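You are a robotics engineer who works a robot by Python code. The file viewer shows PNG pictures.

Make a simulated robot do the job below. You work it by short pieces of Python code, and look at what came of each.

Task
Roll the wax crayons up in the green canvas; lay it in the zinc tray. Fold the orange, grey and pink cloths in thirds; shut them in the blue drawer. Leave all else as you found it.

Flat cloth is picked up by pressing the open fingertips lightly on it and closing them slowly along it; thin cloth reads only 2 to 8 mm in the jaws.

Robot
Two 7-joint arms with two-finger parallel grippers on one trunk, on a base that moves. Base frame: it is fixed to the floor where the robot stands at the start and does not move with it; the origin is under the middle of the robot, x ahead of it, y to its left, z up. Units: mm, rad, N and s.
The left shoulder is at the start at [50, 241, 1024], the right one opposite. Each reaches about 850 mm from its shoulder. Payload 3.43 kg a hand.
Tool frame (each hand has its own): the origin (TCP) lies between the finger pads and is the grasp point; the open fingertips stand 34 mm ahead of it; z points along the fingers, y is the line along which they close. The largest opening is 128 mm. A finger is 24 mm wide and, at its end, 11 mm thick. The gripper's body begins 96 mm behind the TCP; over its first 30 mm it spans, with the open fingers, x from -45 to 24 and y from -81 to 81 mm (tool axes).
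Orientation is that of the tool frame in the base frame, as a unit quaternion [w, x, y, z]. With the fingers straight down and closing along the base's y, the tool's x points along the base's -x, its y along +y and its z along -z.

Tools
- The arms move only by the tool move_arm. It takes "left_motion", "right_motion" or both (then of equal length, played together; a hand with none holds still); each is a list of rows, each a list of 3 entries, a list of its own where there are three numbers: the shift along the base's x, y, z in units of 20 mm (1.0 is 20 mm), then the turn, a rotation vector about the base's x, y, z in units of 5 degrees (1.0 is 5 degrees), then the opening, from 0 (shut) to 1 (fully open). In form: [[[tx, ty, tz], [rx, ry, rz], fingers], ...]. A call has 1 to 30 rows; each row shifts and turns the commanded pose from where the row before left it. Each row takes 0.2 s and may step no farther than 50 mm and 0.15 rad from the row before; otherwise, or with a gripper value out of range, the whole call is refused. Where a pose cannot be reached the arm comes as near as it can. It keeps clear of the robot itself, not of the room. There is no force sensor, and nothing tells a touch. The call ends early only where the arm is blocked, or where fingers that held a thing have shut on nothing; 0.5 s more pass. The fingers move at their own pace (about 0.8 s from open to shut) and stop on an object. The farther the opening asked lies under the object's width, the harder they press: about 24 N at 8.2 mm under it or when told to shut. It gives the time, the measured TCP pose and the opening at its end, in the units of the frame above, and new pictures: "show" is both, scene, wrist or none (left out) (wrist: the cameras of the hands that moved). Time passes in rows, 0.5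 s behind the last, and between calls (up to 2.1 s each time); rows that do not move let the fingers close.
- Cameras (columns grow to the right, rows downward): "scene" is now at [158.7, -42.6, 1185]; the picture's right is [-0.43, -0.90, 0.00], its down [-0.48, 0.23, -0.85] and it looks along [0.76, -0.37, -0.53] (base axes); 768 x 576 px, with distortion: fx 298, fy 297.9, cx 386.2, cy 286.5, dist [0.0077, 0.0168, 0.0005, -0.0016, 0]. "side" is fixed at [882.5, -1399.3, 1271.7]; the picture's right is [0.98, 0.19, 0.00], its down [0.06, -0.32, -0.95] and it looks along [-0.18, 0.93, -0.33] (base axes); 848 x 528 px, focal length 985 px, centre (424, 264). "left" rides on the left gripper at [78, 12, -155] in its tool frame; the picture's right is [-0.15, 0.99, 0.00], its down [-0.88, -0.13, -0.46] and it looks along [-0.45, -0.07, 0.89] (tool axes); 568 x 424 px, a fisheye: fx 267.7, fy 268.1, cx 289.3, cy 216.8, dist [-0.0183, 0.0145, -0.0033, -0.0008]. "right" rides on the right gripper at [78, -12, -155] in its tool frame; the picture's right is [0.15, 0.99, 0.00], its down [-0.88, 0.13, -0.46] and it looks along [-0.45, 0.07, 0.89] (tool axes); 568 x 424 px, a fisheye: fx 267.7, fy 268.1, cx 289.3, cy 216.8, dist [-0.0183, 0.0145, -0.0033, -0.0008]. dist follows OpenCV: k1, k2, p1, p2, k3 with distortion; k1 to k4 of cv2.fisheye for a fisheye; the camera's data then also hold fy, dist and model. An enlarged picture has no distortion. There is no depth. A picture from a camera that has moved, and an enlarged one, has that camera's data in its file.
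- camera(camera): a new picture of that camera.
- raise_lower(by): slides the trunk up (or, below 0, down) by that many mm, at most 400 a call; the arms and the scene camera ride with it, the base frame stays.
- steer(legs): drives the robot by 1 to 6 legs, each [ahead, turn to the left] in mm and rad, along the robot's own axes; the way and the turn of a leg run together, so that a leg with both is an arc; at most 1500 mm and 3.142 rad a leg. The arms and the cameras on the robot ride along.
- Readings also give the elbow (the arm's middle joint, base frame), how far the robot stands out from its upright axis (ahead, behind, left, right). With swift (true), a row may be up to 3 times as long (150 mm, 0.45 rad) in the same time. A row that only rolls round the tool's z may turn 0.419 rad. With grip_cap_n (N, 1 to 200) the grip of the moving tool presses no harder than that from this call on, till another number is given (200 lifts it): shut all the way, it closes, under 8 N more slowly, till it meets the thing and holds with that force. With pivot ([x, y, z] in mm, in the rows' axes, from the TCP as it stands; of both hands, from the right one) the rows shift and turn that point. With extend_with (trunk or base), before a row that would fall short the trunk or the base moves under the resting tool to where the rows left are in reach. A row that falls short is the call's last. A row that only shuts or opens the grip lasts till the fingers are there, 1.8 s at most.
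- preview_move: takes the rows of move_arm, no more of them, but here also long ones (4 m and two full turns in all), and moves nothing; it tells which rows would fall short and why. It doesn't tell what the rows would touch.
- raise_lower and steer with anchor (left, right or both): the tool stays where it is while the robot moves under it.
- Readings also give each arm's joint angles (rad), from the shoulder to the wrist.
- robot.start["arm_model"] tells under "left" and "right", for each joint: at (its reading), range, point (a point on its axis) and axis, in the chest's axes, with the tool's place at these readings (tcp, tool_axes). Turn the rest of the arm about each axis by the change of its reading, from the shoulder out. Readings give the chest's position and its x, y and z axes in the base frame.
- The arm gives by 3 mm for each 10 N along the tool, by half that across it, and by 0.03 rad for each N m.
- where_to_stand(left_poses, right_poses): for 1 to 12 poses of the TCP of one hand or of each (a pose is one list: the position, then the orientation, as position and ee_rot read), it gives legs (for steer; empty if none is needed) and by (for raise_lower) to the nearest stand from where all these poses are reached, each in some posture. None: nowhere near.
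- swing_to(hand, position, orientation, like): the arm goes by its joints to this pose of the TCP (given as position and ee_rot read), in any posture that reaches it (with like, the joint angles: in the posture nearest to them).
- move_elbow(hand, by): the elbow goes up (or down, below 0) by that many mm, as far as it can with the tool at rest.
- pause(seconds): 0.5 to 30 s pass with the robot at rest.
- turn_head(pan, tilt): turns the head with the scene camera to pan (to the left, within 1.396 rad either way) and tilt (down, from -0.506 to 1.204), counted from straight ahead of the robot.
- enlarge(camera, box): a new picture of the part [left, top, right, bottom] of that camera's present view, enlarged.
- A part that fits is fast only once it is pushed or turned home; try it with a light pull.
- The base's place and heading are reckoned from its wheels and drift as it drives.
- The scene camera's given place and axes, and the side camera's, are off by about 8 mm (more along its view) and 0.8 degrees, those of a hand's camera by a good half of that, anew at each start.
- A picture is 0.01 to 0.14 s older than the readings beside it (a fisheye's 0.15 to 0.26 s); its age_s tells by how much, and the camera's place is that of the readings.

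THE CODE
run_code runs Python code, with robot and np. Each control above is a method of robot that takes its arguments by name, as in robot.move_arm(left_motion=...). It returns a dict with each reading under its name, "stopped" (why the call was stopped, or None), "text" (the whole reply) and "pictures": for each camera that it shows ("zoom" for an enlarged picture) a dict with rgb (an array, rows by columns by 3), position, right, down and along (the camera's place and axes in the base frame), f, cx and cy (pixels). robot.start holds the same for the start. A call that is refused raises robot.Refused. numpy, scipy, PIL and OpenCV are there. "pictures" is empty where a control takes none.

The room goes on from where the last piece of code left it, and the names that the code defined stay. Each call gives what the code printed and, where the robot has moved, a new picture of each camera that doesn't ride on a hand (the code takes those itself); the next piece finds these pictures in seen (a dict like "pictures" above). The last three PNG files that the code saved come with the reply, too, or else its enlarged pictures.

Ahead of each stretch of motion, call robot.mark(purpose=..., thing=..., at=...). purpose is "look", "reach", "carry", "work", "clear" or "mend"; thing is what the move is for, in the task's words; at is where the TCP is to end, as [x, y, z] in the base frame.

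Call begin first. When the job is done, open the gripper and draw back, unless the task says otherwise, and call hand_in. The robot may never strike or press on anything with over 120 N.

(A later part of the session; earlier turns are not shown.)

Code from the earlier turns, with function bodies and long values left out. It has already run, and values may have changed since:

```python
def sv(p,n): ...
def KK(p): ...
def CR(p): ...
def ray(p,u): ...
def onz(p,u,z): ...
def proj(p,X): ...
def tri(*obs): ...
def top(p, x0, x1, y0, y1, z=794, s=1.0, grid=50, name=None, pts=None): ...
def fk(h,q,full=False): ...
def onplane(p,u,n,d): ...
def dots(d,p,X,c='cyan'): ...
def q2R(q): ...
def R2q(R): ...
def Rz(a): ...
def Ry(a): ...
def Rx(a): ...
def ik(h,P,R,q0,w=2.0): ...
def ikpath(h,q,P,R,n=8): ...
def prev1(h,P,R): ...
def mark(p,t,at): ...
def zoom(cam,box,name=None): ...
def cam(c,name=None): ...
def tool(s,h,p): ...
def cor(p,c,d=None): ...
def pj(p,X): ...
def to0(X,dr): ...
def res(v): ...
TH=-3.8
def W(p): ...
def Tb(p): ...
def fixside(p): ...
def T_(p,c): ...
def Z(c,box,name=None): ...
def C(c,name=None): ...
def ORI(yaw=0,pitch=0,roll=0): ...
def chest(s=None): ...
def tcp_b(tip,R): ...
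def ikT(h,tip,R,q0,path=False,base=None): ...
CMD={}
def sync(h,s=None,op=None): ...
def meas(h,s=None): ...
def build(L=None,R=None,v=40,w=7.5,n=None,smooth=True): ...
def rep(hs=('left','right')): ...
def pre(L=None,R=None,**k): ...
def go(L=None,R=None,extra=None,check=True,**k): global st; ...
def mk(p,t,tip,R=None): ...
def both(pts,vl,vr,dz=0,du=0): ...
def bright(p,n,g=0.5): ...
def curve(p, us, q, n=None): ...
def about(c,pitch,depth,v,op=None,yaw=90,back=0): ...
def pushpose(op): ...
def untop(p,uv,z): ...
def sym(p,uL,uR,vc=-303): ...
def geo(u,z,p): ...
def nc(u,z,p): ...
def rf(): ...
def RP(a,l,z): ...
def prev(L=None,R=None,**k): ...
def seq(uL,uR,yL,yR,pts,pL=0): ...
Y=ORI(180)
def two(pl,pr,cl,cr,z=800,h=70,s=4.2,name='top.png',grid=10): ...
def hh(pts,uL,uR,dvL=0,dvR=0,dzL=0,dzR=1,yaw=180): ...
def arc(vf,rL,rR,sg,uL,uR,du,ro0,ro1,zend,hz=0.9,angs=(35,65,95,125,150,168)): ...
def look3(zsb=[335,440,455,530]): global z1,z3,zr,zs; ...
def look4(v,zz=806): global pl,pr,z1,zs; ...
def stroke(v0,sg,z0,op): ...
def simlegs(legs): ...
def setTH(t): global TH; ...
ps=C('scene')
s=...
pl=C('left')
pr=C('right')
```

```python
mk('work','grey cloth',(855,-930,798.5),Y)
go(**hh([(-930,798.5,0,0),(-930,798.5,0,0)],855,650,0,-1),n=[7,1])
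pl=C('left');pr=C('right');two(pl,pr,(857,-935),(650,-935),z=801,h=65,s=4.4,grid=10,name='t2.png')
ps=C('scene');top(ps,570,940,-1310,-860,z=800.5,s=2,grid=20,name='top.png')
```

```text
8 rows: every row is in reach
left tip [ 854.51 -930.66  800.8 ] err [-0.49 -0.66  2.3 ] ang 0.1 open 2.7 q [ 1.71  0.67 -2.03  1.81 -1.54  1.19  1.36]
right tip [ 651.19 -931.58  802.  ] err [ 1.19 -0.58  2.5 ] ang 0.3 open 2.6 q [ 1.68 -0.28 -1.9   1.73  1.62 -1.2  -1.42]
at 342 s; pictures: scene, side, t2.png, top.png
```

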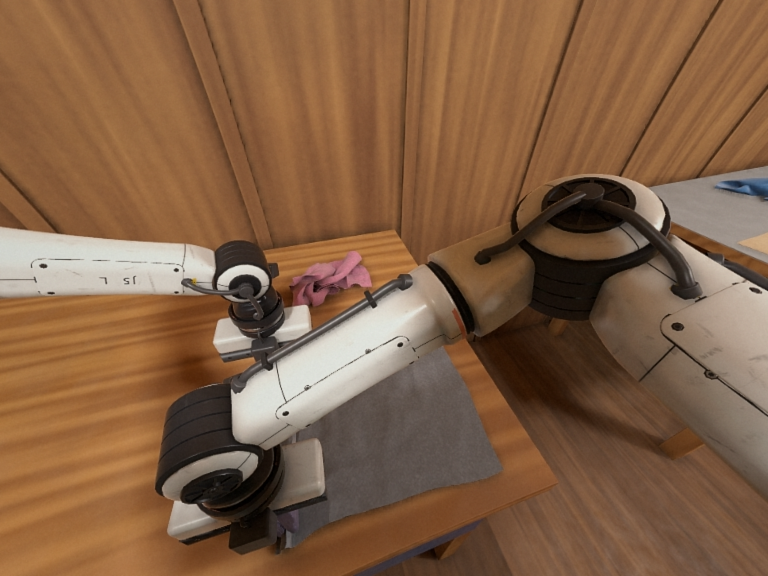

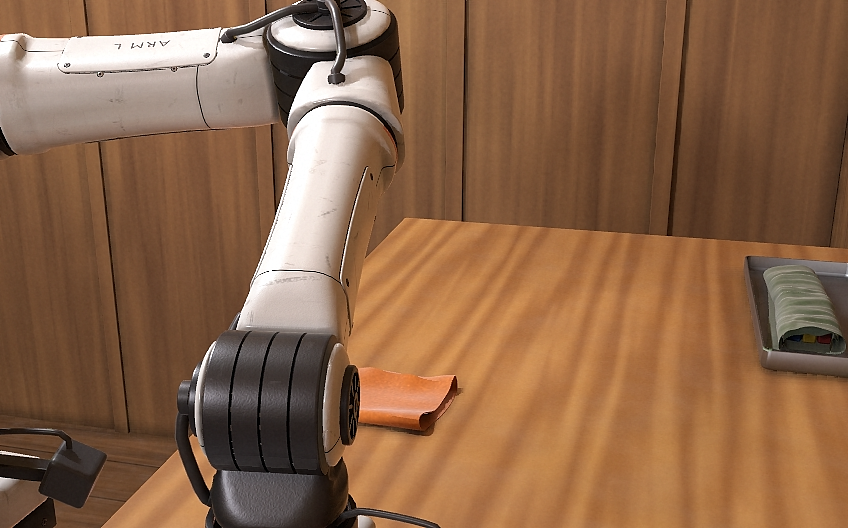

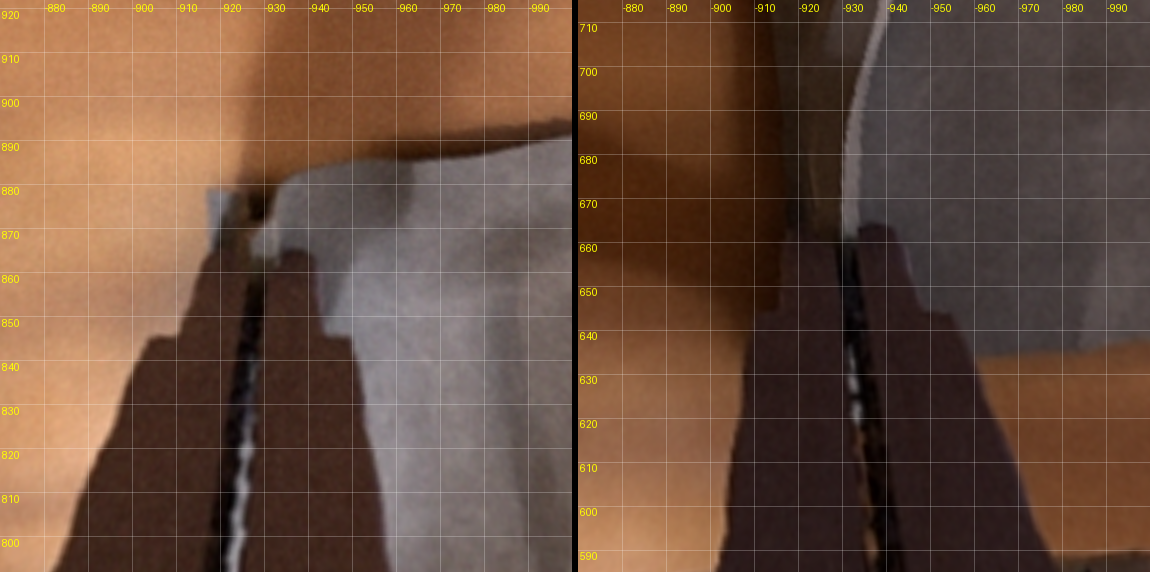

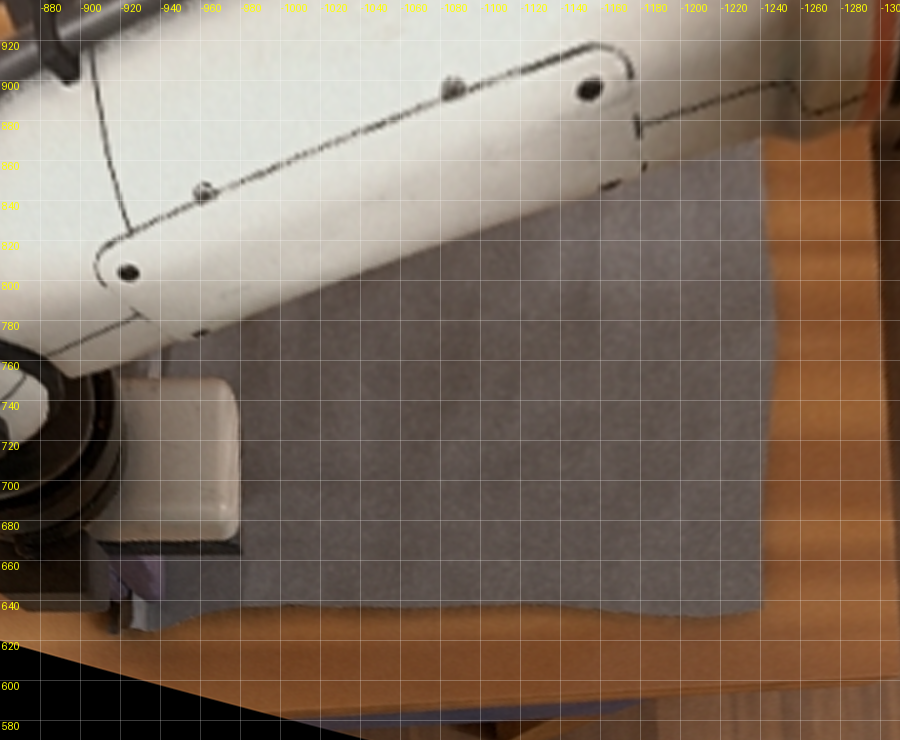

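```python
mk('work','grey cloth',(867,-1042,809),Y)
a=arc(-980,66,66,1,855,650,12,6,3,809)
pre_=hh([(-916,809,6,0)],855,650,0,0)
go(L=pre_['L']+a['L'],R=pre_['R']+a['R'],n=[2]*8)
go(**hh([(-1044,812,1,30),(-1045,812,0,58)],867,662,0,0),n=[2,2])
look4(-1035,804)
zs=Z('scene',[300,440,440,545],'zs.png')
ps=C('scene');top(ps,570,940,-1290,-920,z=803,s=2,grid=20,name='top.png')
```

```text
16 rows: every row is in reach
left tip [  867.23 -1041.68   809.35] err [0.23 0.32 0.35] ang 0.3 open 2.6 q [ 1.68  0.29 -1.96  1.46 -1.43  1.28  1.39]
right tip [  662.77 -1041.78   809.96] err [ 0.77  0.22 -0.04] ang 0.4 open 2.6 q [ 1.71  0.13 -1.94  2.03  1.54 -1.14 -1.52]
4 rows: every row is in reach
left tip [  866.77 -1045.16   812.3 ] err [-0.23 -0.16  0.3 ] ang 0.2 open 58.3 q [ 1.68  0.33 -1.95  1.5  -1.44  1.24  1.4 ]
right tip [  662.79 -1044.96   813.5 ] err [0.79 0.04 0.5 ] ang 0.2 open 58.1 q [ 1.73  0.09 -1.94  2.01  1.57 -1.19 -1.51]
at 347 s; pictures: scene, side, t2.png, zs.png, top.png
```

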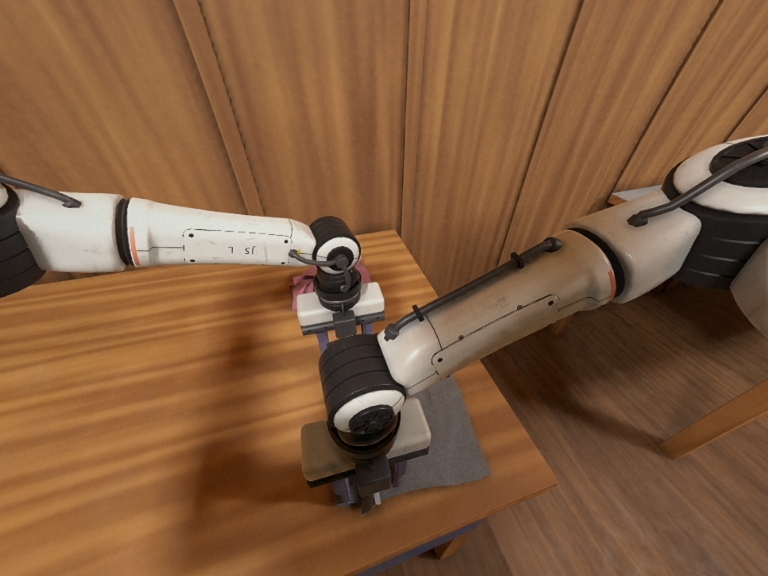

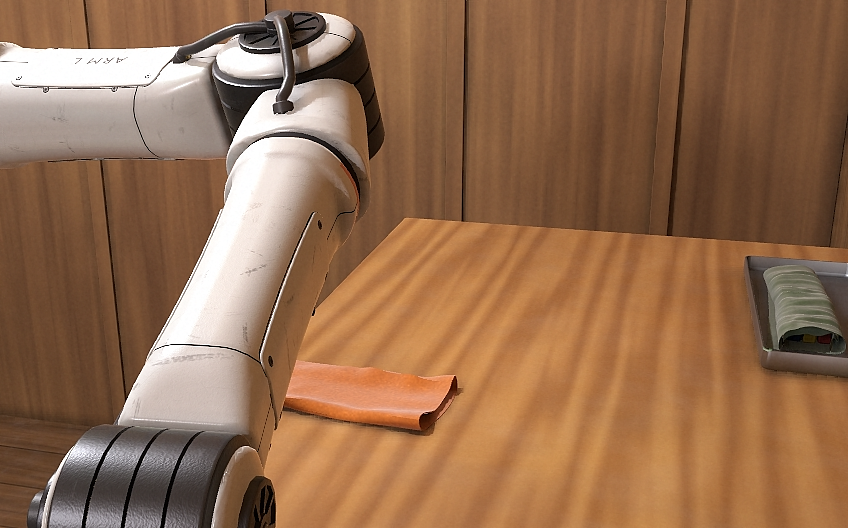

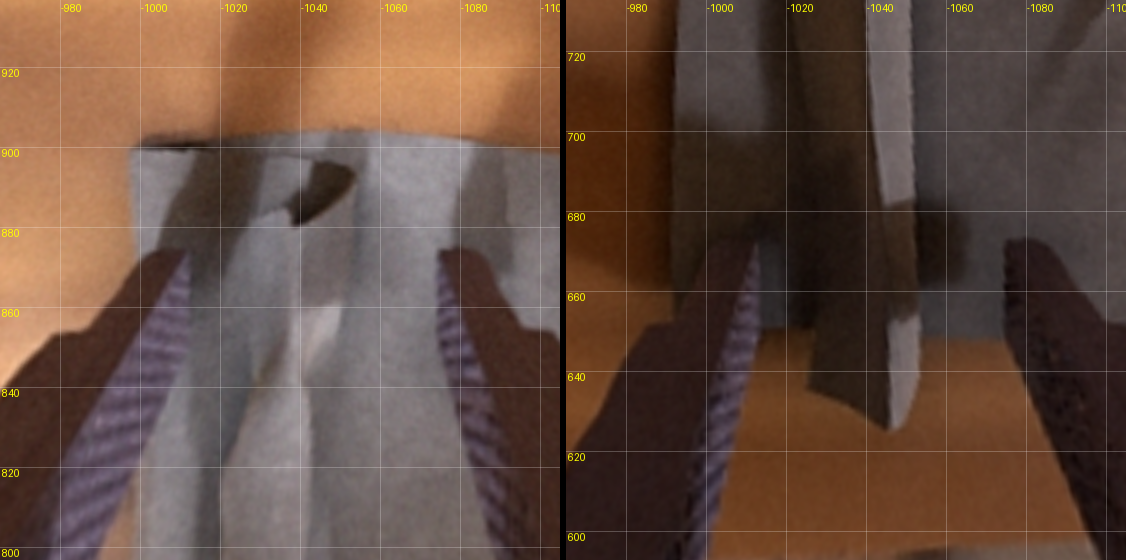

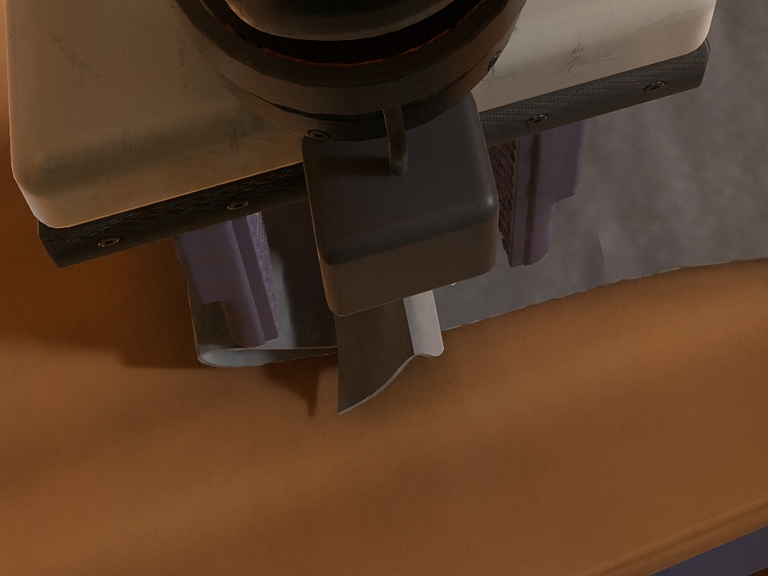

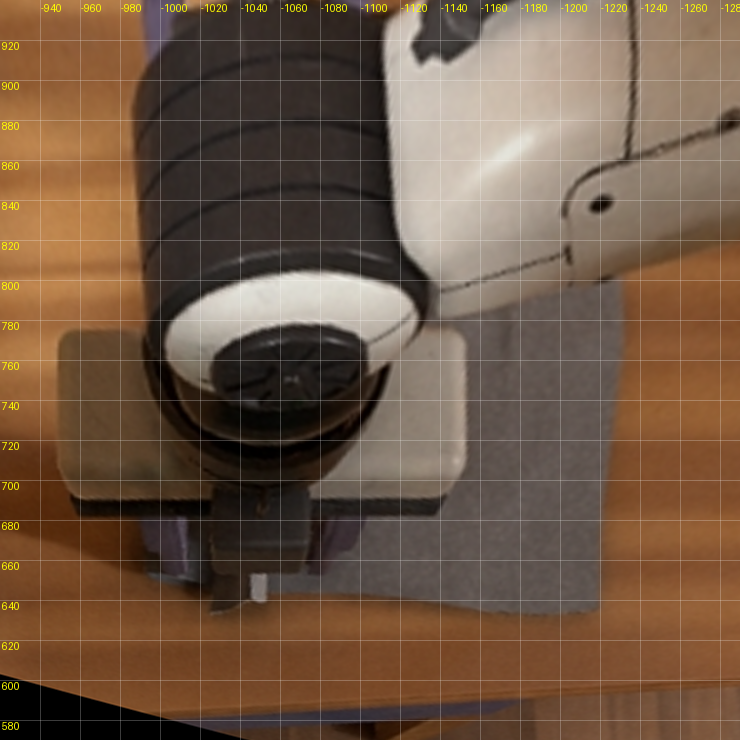

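```python
def stroke3(v0,sg,z0,op,op0=None):
    P=[(-11,0),(14,0),(21,5),(30,11.5),(42,14),(54,12.5),(67,8),(77,2.5)]
    return [(v0+sg*(d+op/2),z0+h,0,op) for d,h in P]
mk('work','grey cloth',(867,-1134,806),Y)
go(**hh(stroke3(-1028,-1,803.3,58),866,664,0,2),n=[2,3,1,1,1,1,1,1])
look4(-1095,804)
zs=Z('scene',[320,420,480,540],'zs.png')
ps=C('scene');top(ps,570,940,-1290,-920,z=803,s=2,grid=20,name='top.png')
```

```text
11 rows: every row is in reach
left tip [  866.57 -1133.9    806.2 ] err [0.57 0.1  0.4 ] ang 0.3 open 58.3 q [ 1.61  0.04 -1.9   1.17 -1.4   1.29  1.36]
right tip [  664.68 -1131.35   806.9 ] err [0.68 0.65 0.1 ] ang 0.3 open 58.1 q [ 1.76  0.36 -2.03  2.15  1.51 -1.15 -1.65]
at 350 s; pictures: scene, side, t2.png, zs.png, top.png
```

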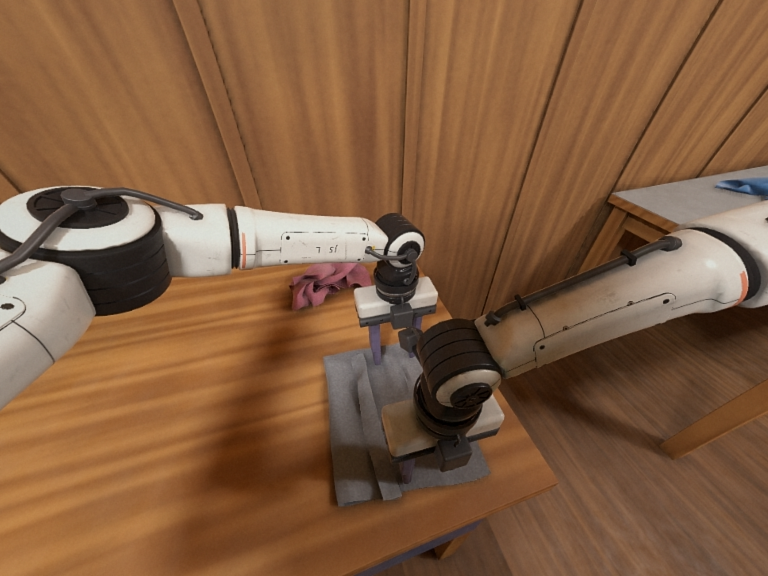

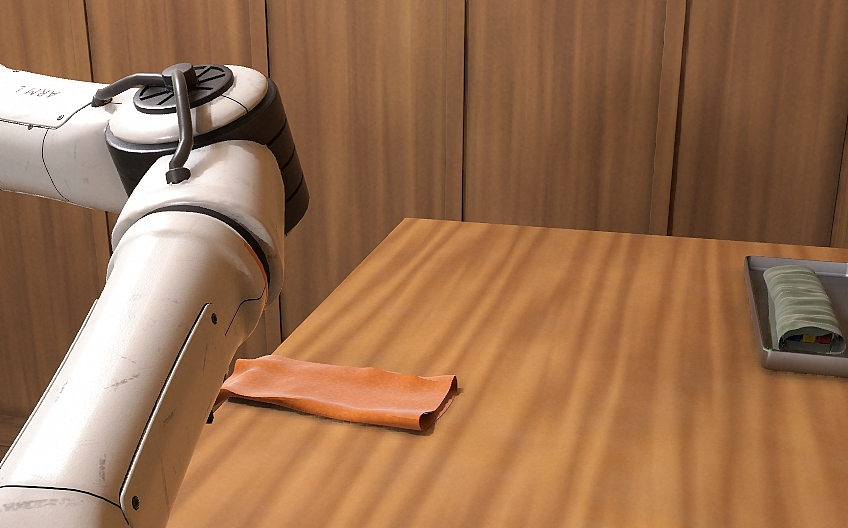

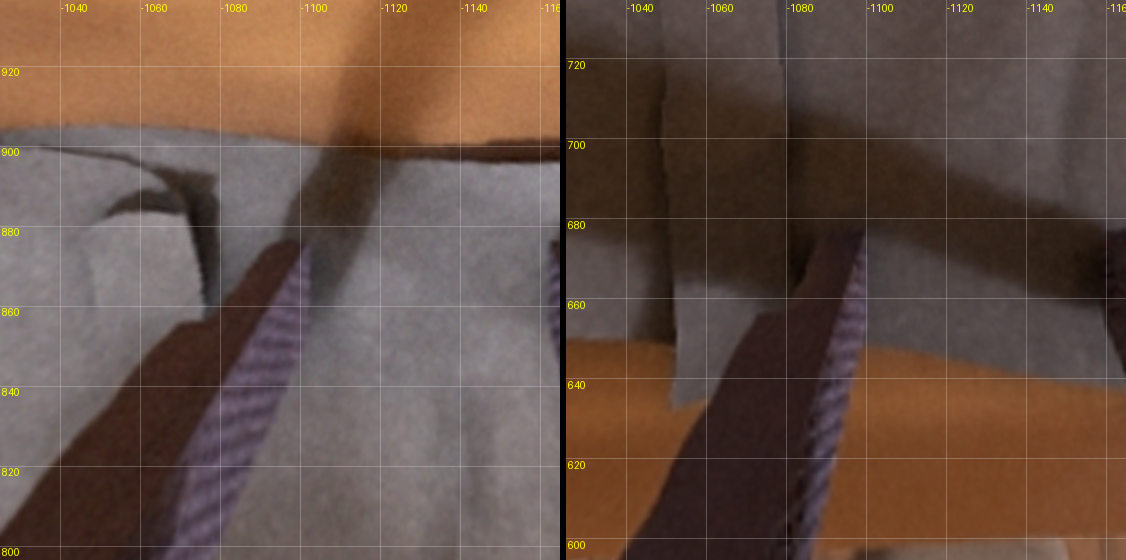

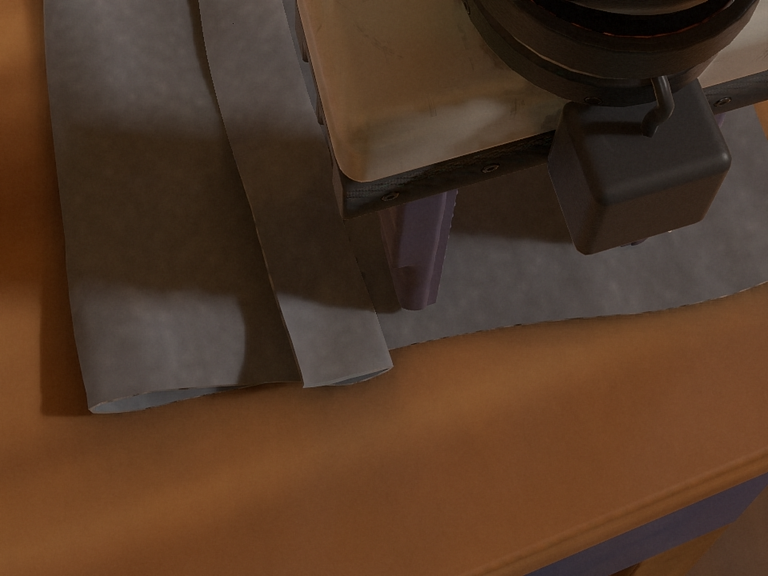

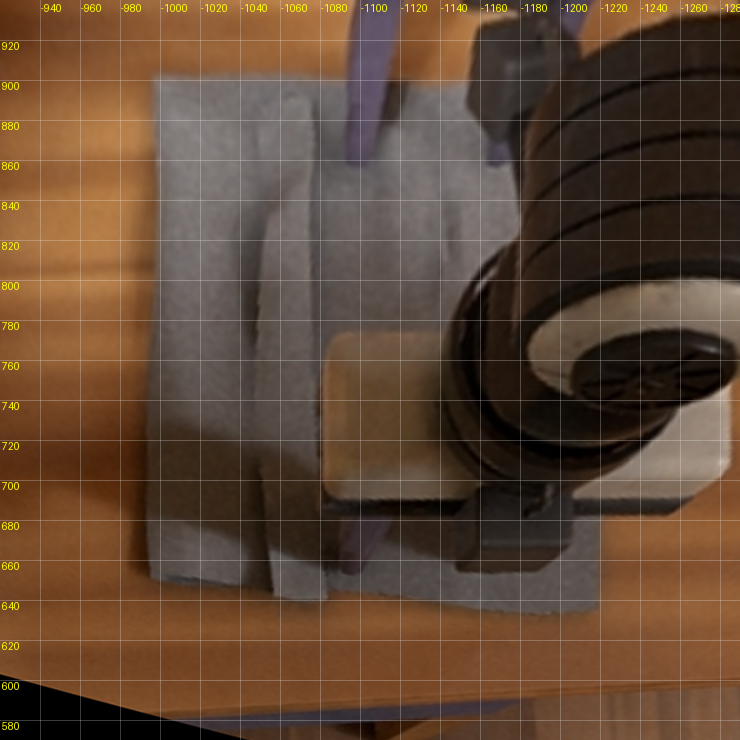

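```python
def stroke2(v0,sg,z0,op):
    P=[(-11,0),(6,0),(12,5),(20,10.5),(31,12.5),(43,11),(54,7),(61,3)]
    return [(v0+sg*(d+op/2),z0+h,0,op) for d,h in P]
mk('mend','grey cloth',(862,-1138,806),Y)
s=stroke2(-1048,-1,803.3,58)
go(**hh([(-1125,821,0,58),(-1075,821,0,58)]+s[:5],862,668,0,-3),n=[2,2,2,3,1,1,1])
look4(-1080,806)
zs=Z('scene',[320,420,480,540],'zs.png')
```

```text
12 rows: every row is in reach
left tip [  861.64 -1108.02   815.8 ] err [-0.36 -0.02  0.  ] ang 0.3 open 58.3 q [ 1.65  0.13 -1.92  1.31 -1.4   1.27  1.4 ]
right tip [  668.74 -1110.27   817.3 ] err [0.74 0.73 0.5 ] ang 0.3 open 58.1 q [ 1.77  0.3  -2.    2.11  1.55 -1.16 -1.63]
at 353 s; pictures: scene, side, t2.png, zs.png
```

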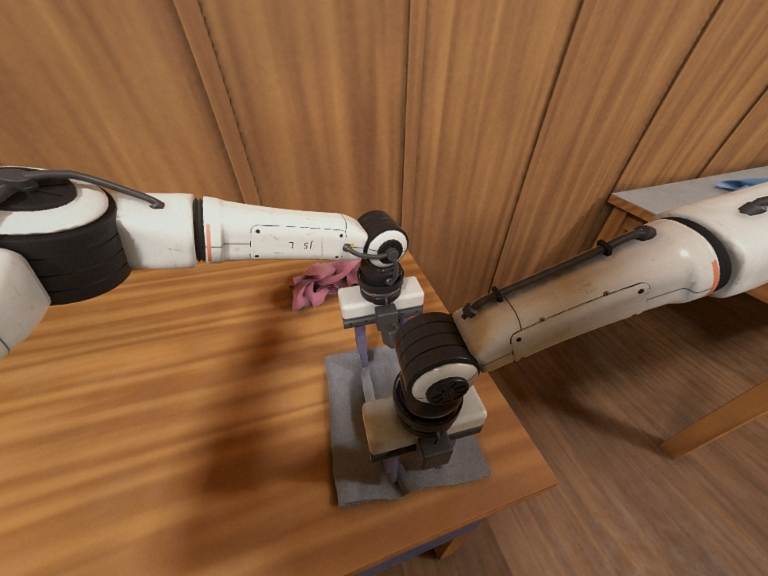

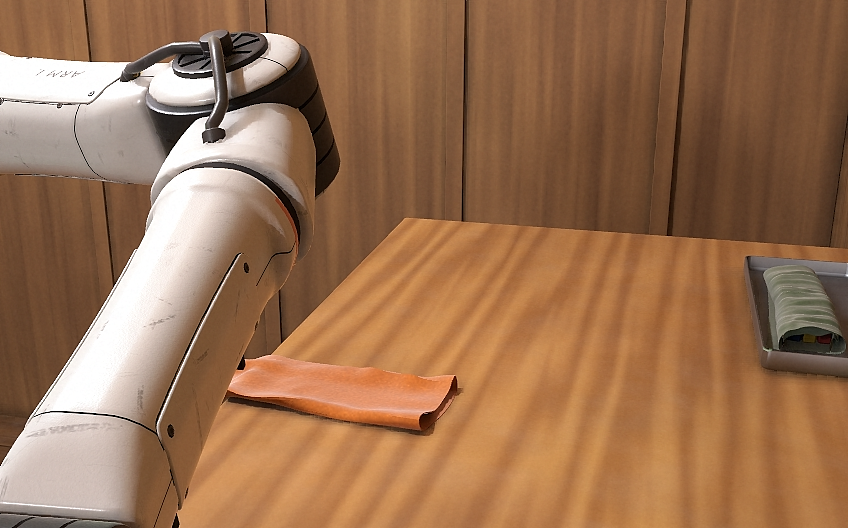

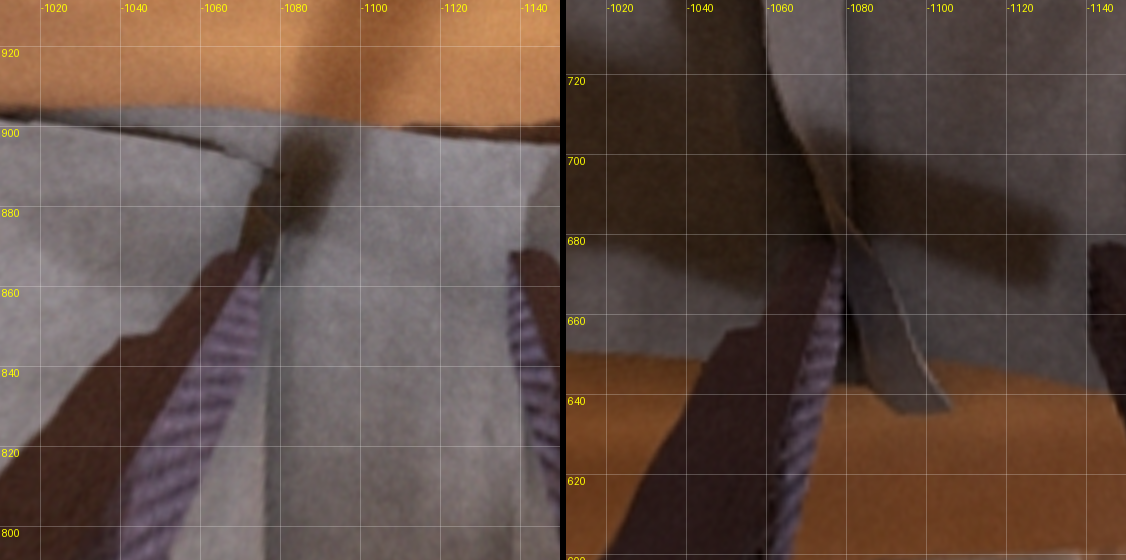

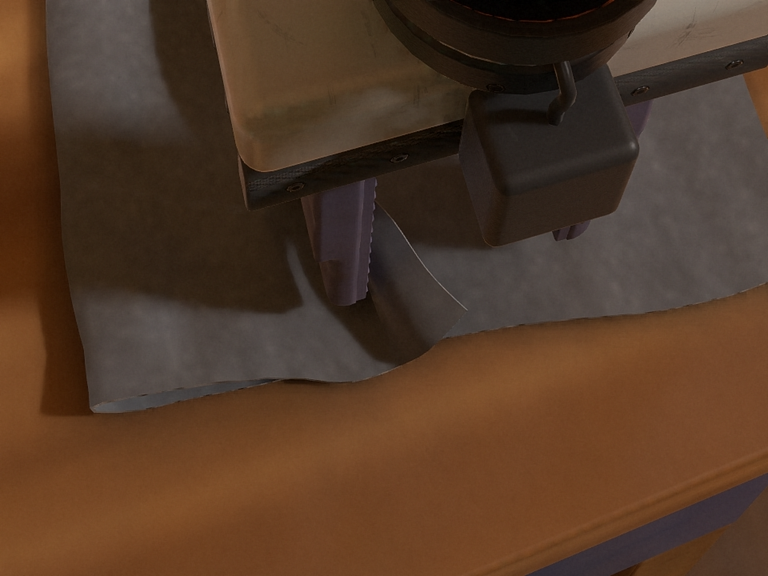

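```python
mk('mend','grey cloth',(852,-1138,806),Y)
go(L=[((860,-1119,813.5),Y,58),((856,-1129,809.5),Y,58),((852,-1136,806),Y,58)],R=[((672,-1123,814),Y,58),((680,-1133,810),Y,58),((688,-1139,807),Y,58)],n=[2,2,2])
look4(-1090,804)
zs=Z('scene',[310,330,490,520],'zs.png')
ps=C('scene');top(ps,570,940,-1290,-920,z=803,s=2,grid=20,name='top.png')
```

```text
6 rows: every row is in reach
left tip [  852.38 -1135.93   806.3 ] err [0.38 0.07 0.3 ] ang 0.2 open 58.3 q [ 1.62  0.04 -1.92  1.23 -1.4   1.27  1.41]
right tip [  688.21 -1139.22   806.8 ] err [ 0.21 -0.22 -0.2 ] ang 0.2 open 58.1 q [ 1.76  0.38 -2.03  2.07  1.54 -1.15 -1.74]
at 354 s; pictures: scene, side, t2.png, zs.png, top.png
```

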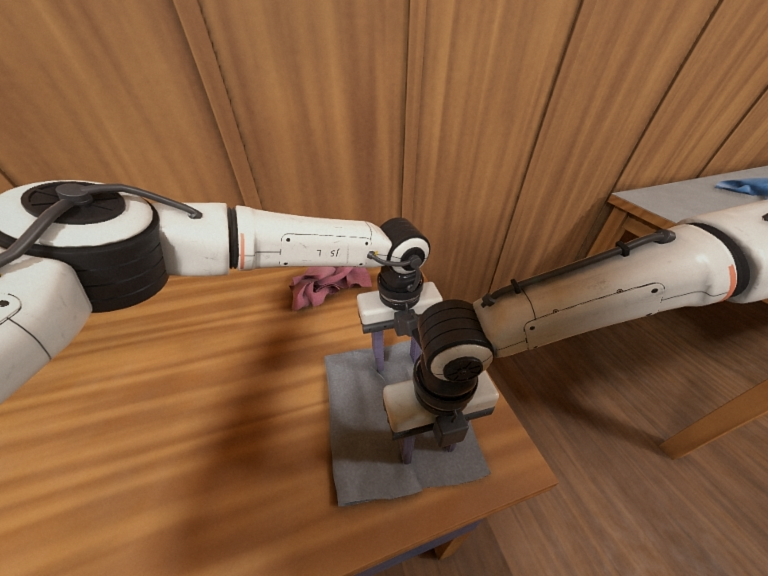

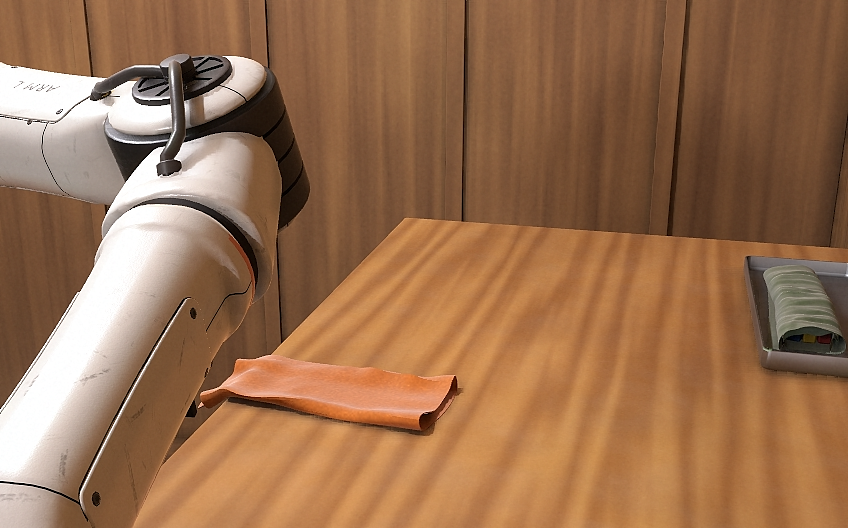

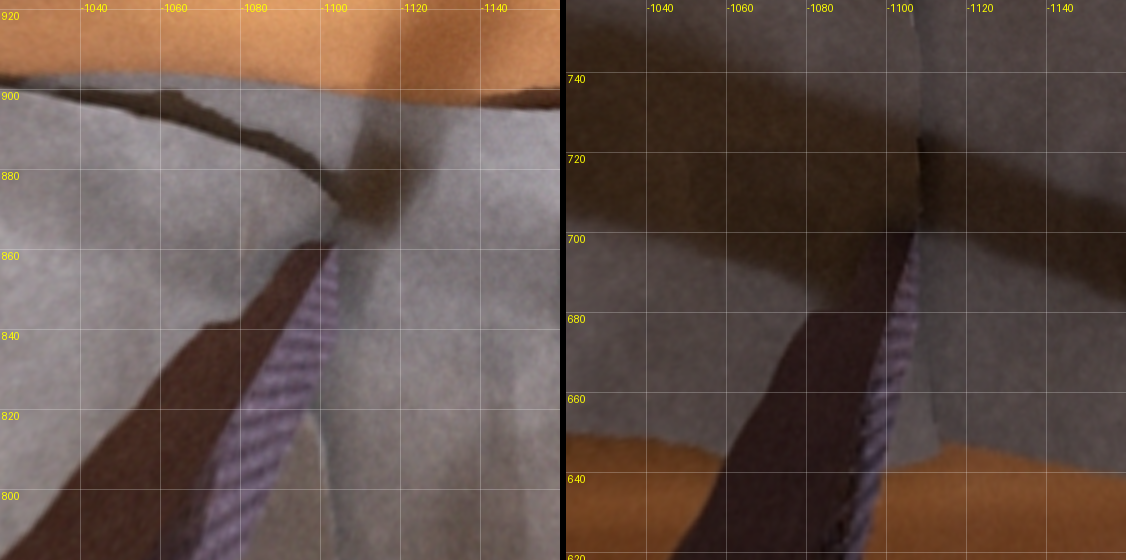

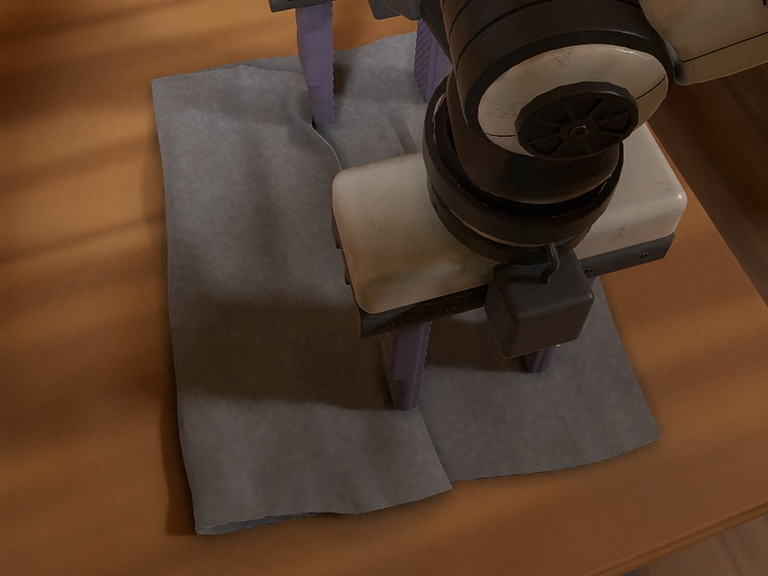

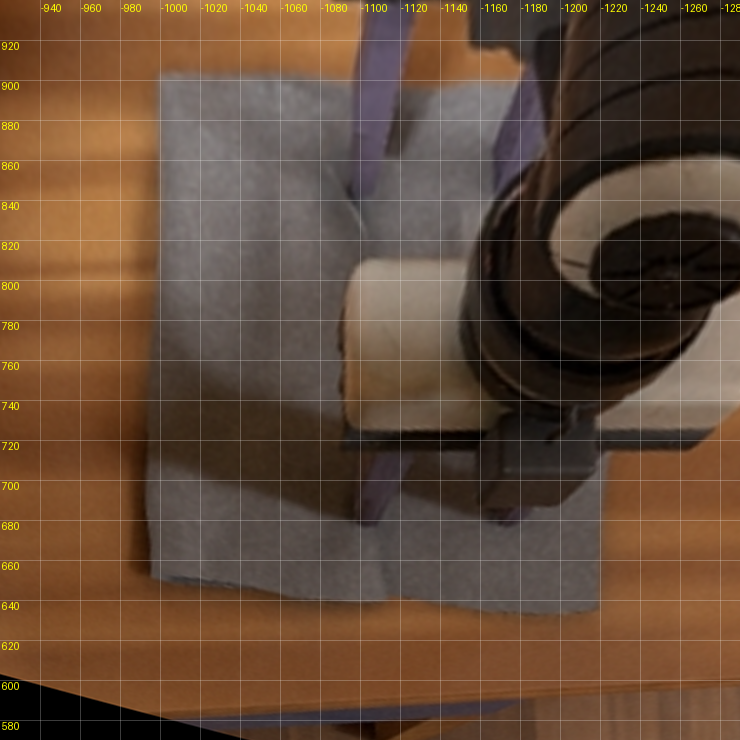

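```python
mk('reach','grey cloth',(868,-1203,809),Y)
go(L=[((856,-1144,817),Y,55),((866,-1186,819),Y,42),((868,-1203,808),Y,42)],R=[((684,-1146,818),Y,55),((668,-1180,820),Y,42),((665,-1196,809),Y,42)],n=[2,2,2])
pl=C('left');pr=C('right');two(pl,pr,(868,-1200),(665,-1200),z=801,h=65,s=4.4,grid=10,name='t2.png')
ps=C('scene');top(ps,570,940,-1290,-920,z=803,s=2,grid=20,name='top.png')
```

```text
6 rows: every row is in reach
left tip [  867.94 -1203.66   808.3 ] err [-0.06 -0.66  0.3 ] ang 0.3 open 42.3 q [ 1.55 -0.23 -1.88  0.76 -1.36  1.35  1.23]
right tip [  665.35 -1195.59   809.3 ] err [0.35 0.41 0.3 ] ang 0.3 open 42.2 q [ 1.8   0.58 -2.09  2.2   1.49 -1.14 -1.81]
at 356 s; pictures: scene, side, t2.png, top.png
```

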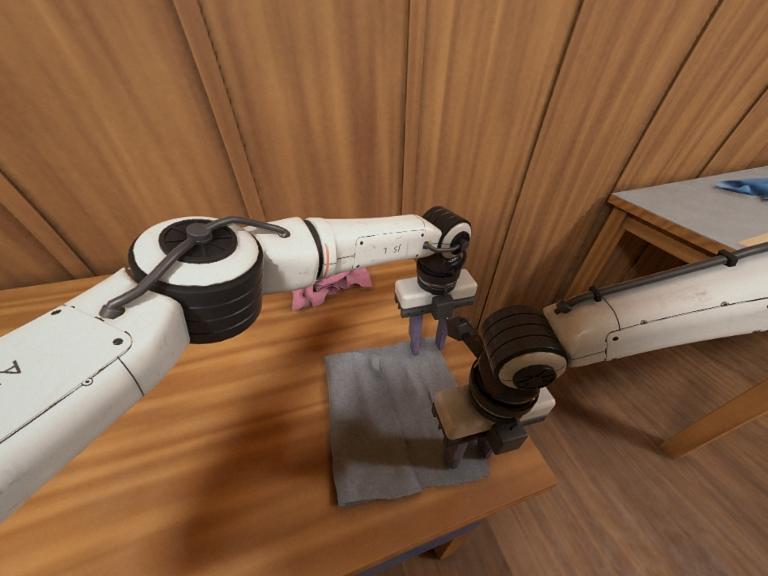

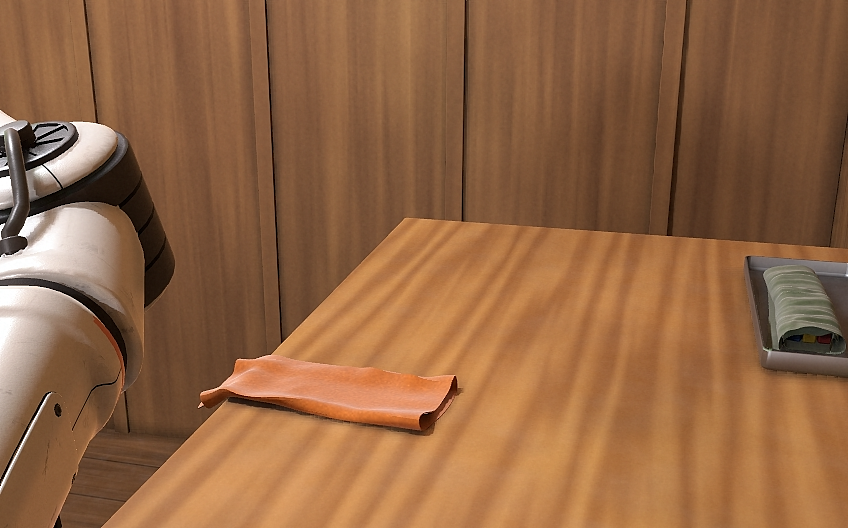

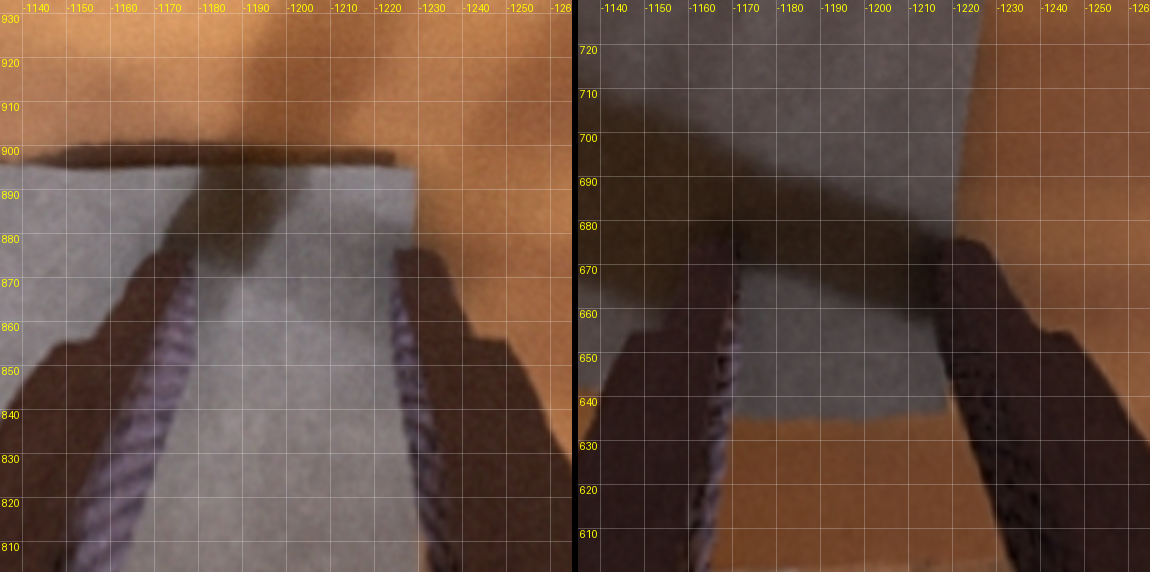

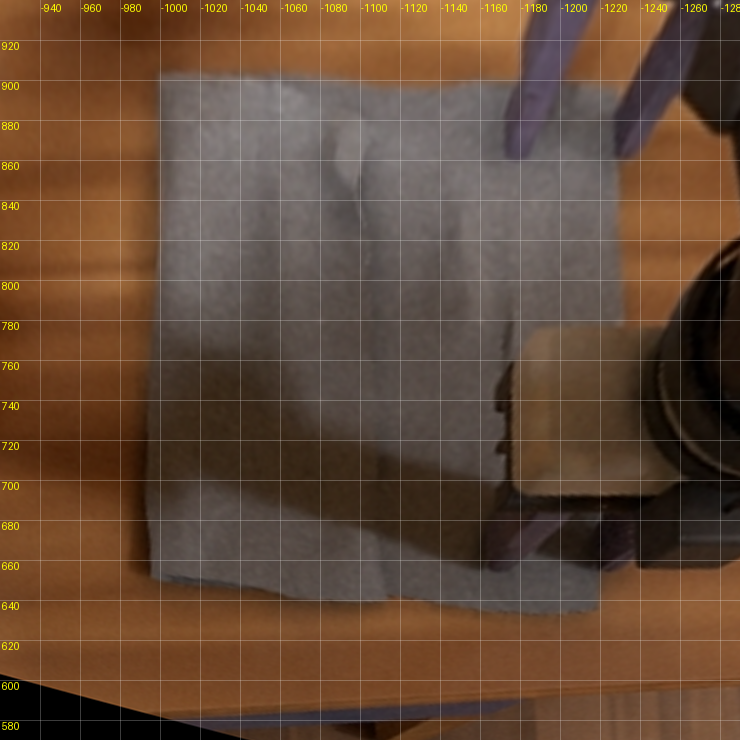

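```python
mk('work','grey cloth',(868,-1203,798.5),Y)
go(**hh([(-1203,802,0,42),(-1203,798.5,0,42),(-1203,798.5,0,42),(-1203,798.5,0,0),(-1203,798.5,0,0)],868,665,0,7),n=[1,1,1,7,1])
pl=C('left');pr=C('right');two(pl,pr,(868,-1170),(665,-1170),z=801,h=70,s=4,grid=20,name='t2.png')
ps=C('scene');top(ps,570,940,-1290,-920,z=803,s=2,grid=20,name='top.png')
```

```text
11 rows: every row is in reach
left tip [  868.13 -1203.02   801.  ] err [ 0.13 -0.02  2.5 ] ang 0.3 open 2.4 q [ 1.53 -0.23 -1.89  0.76 -1.37  1.33  1.24]
right tip [  665.62 -1194.84   802.1 ] err [0.62 1.16 2.6 ] ang 0.3 open 6.1 q [ 1.78  0.58 -2.1   2.19  1.48 -1.13 -1.82]
at 365 s; pictures: scene, side, t2.png, top.png
```

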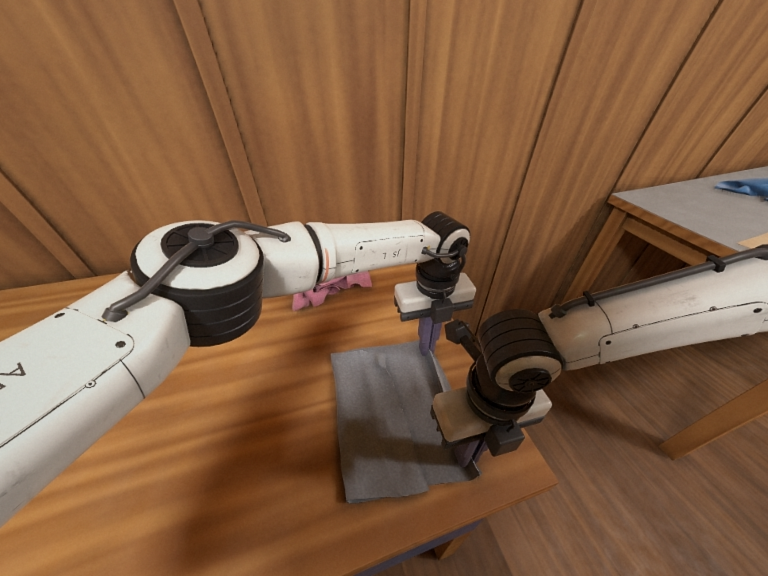

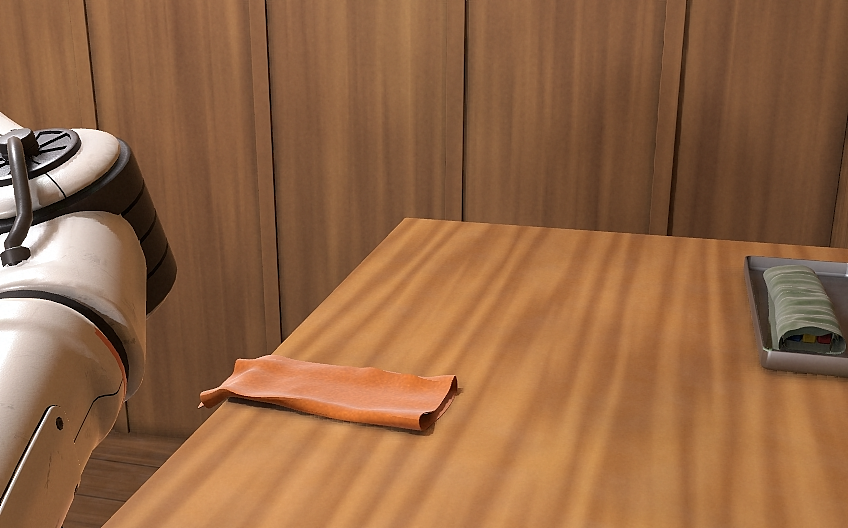

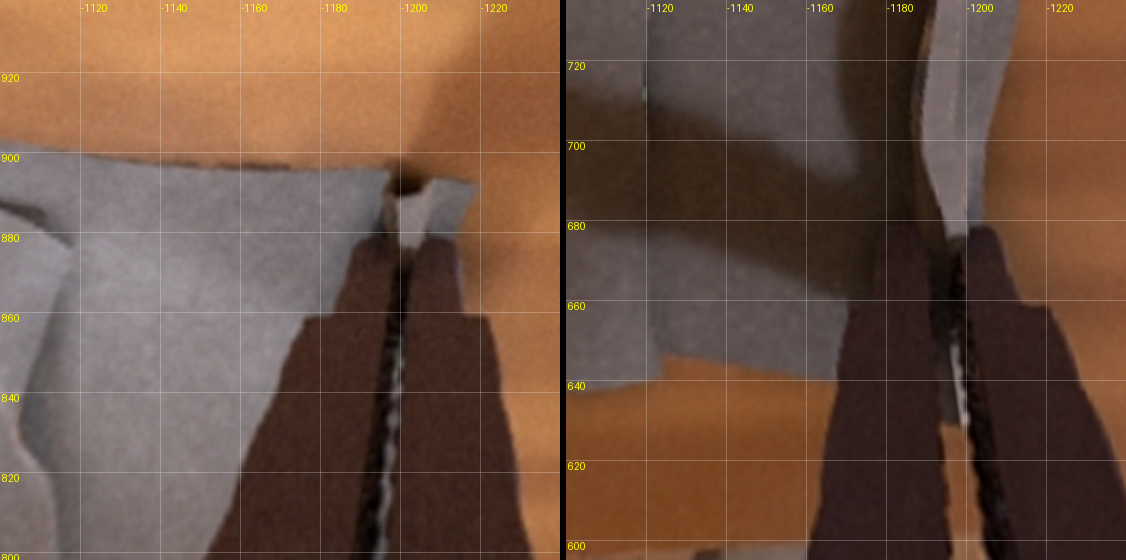

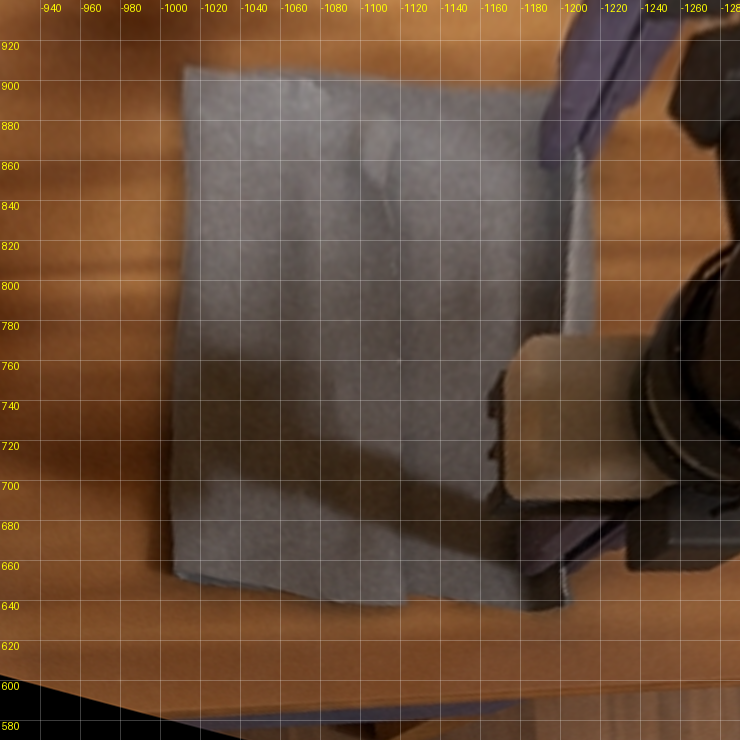

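```python
mk('work','grey cloth',(877,-1074,810),Y)
go(**arc(-1136,66,63,-1,868,665,9,0,-8,810),n=[2]*7)
go(**hh([(-1072,814,-3,30),(-1071,814,0,58)],877,674,0,-3),n=[2,2])
look4(-1070,807)
zs=Z('scene',[320,420,480,540],'zs.png')
```

```text
14 rows: every row is in reach
left tip [  877.08 -1074.02   810.12] err [ 0.08 -0.02  0.12] ang 0.2 open 2.6 q [ 1.64  0.35 -1.91  1.49 -1.45  1.13  1.36]
right tip [  673.99 -1077.28   811.12] err [-0.01 -0.28  0.12] ang 0.2 open 2.4 q [ 1.78  0.04 -1.99  1.96  1.62 -1.25 -1.55]
4 rows: every row is in reach
left tip [  877.5  -1071.46   814.2 ] err [ 0.5  -0.46  0.2 ] ang 0.3 open 57.8 q [ 1.66  0.23 -1.93  1.38 -1.42  1.26  1.36]
right tip [  674.7  -1073.98   815.2 ] err [0.7  0.02 0.2 ] ang 0.1 open 57.6 q [ 1.78  0.17 -1.98  2.03  1.59 -1.15 -1.59]
at 369 s; pictures: scene, side, t2.png, zs.png
```

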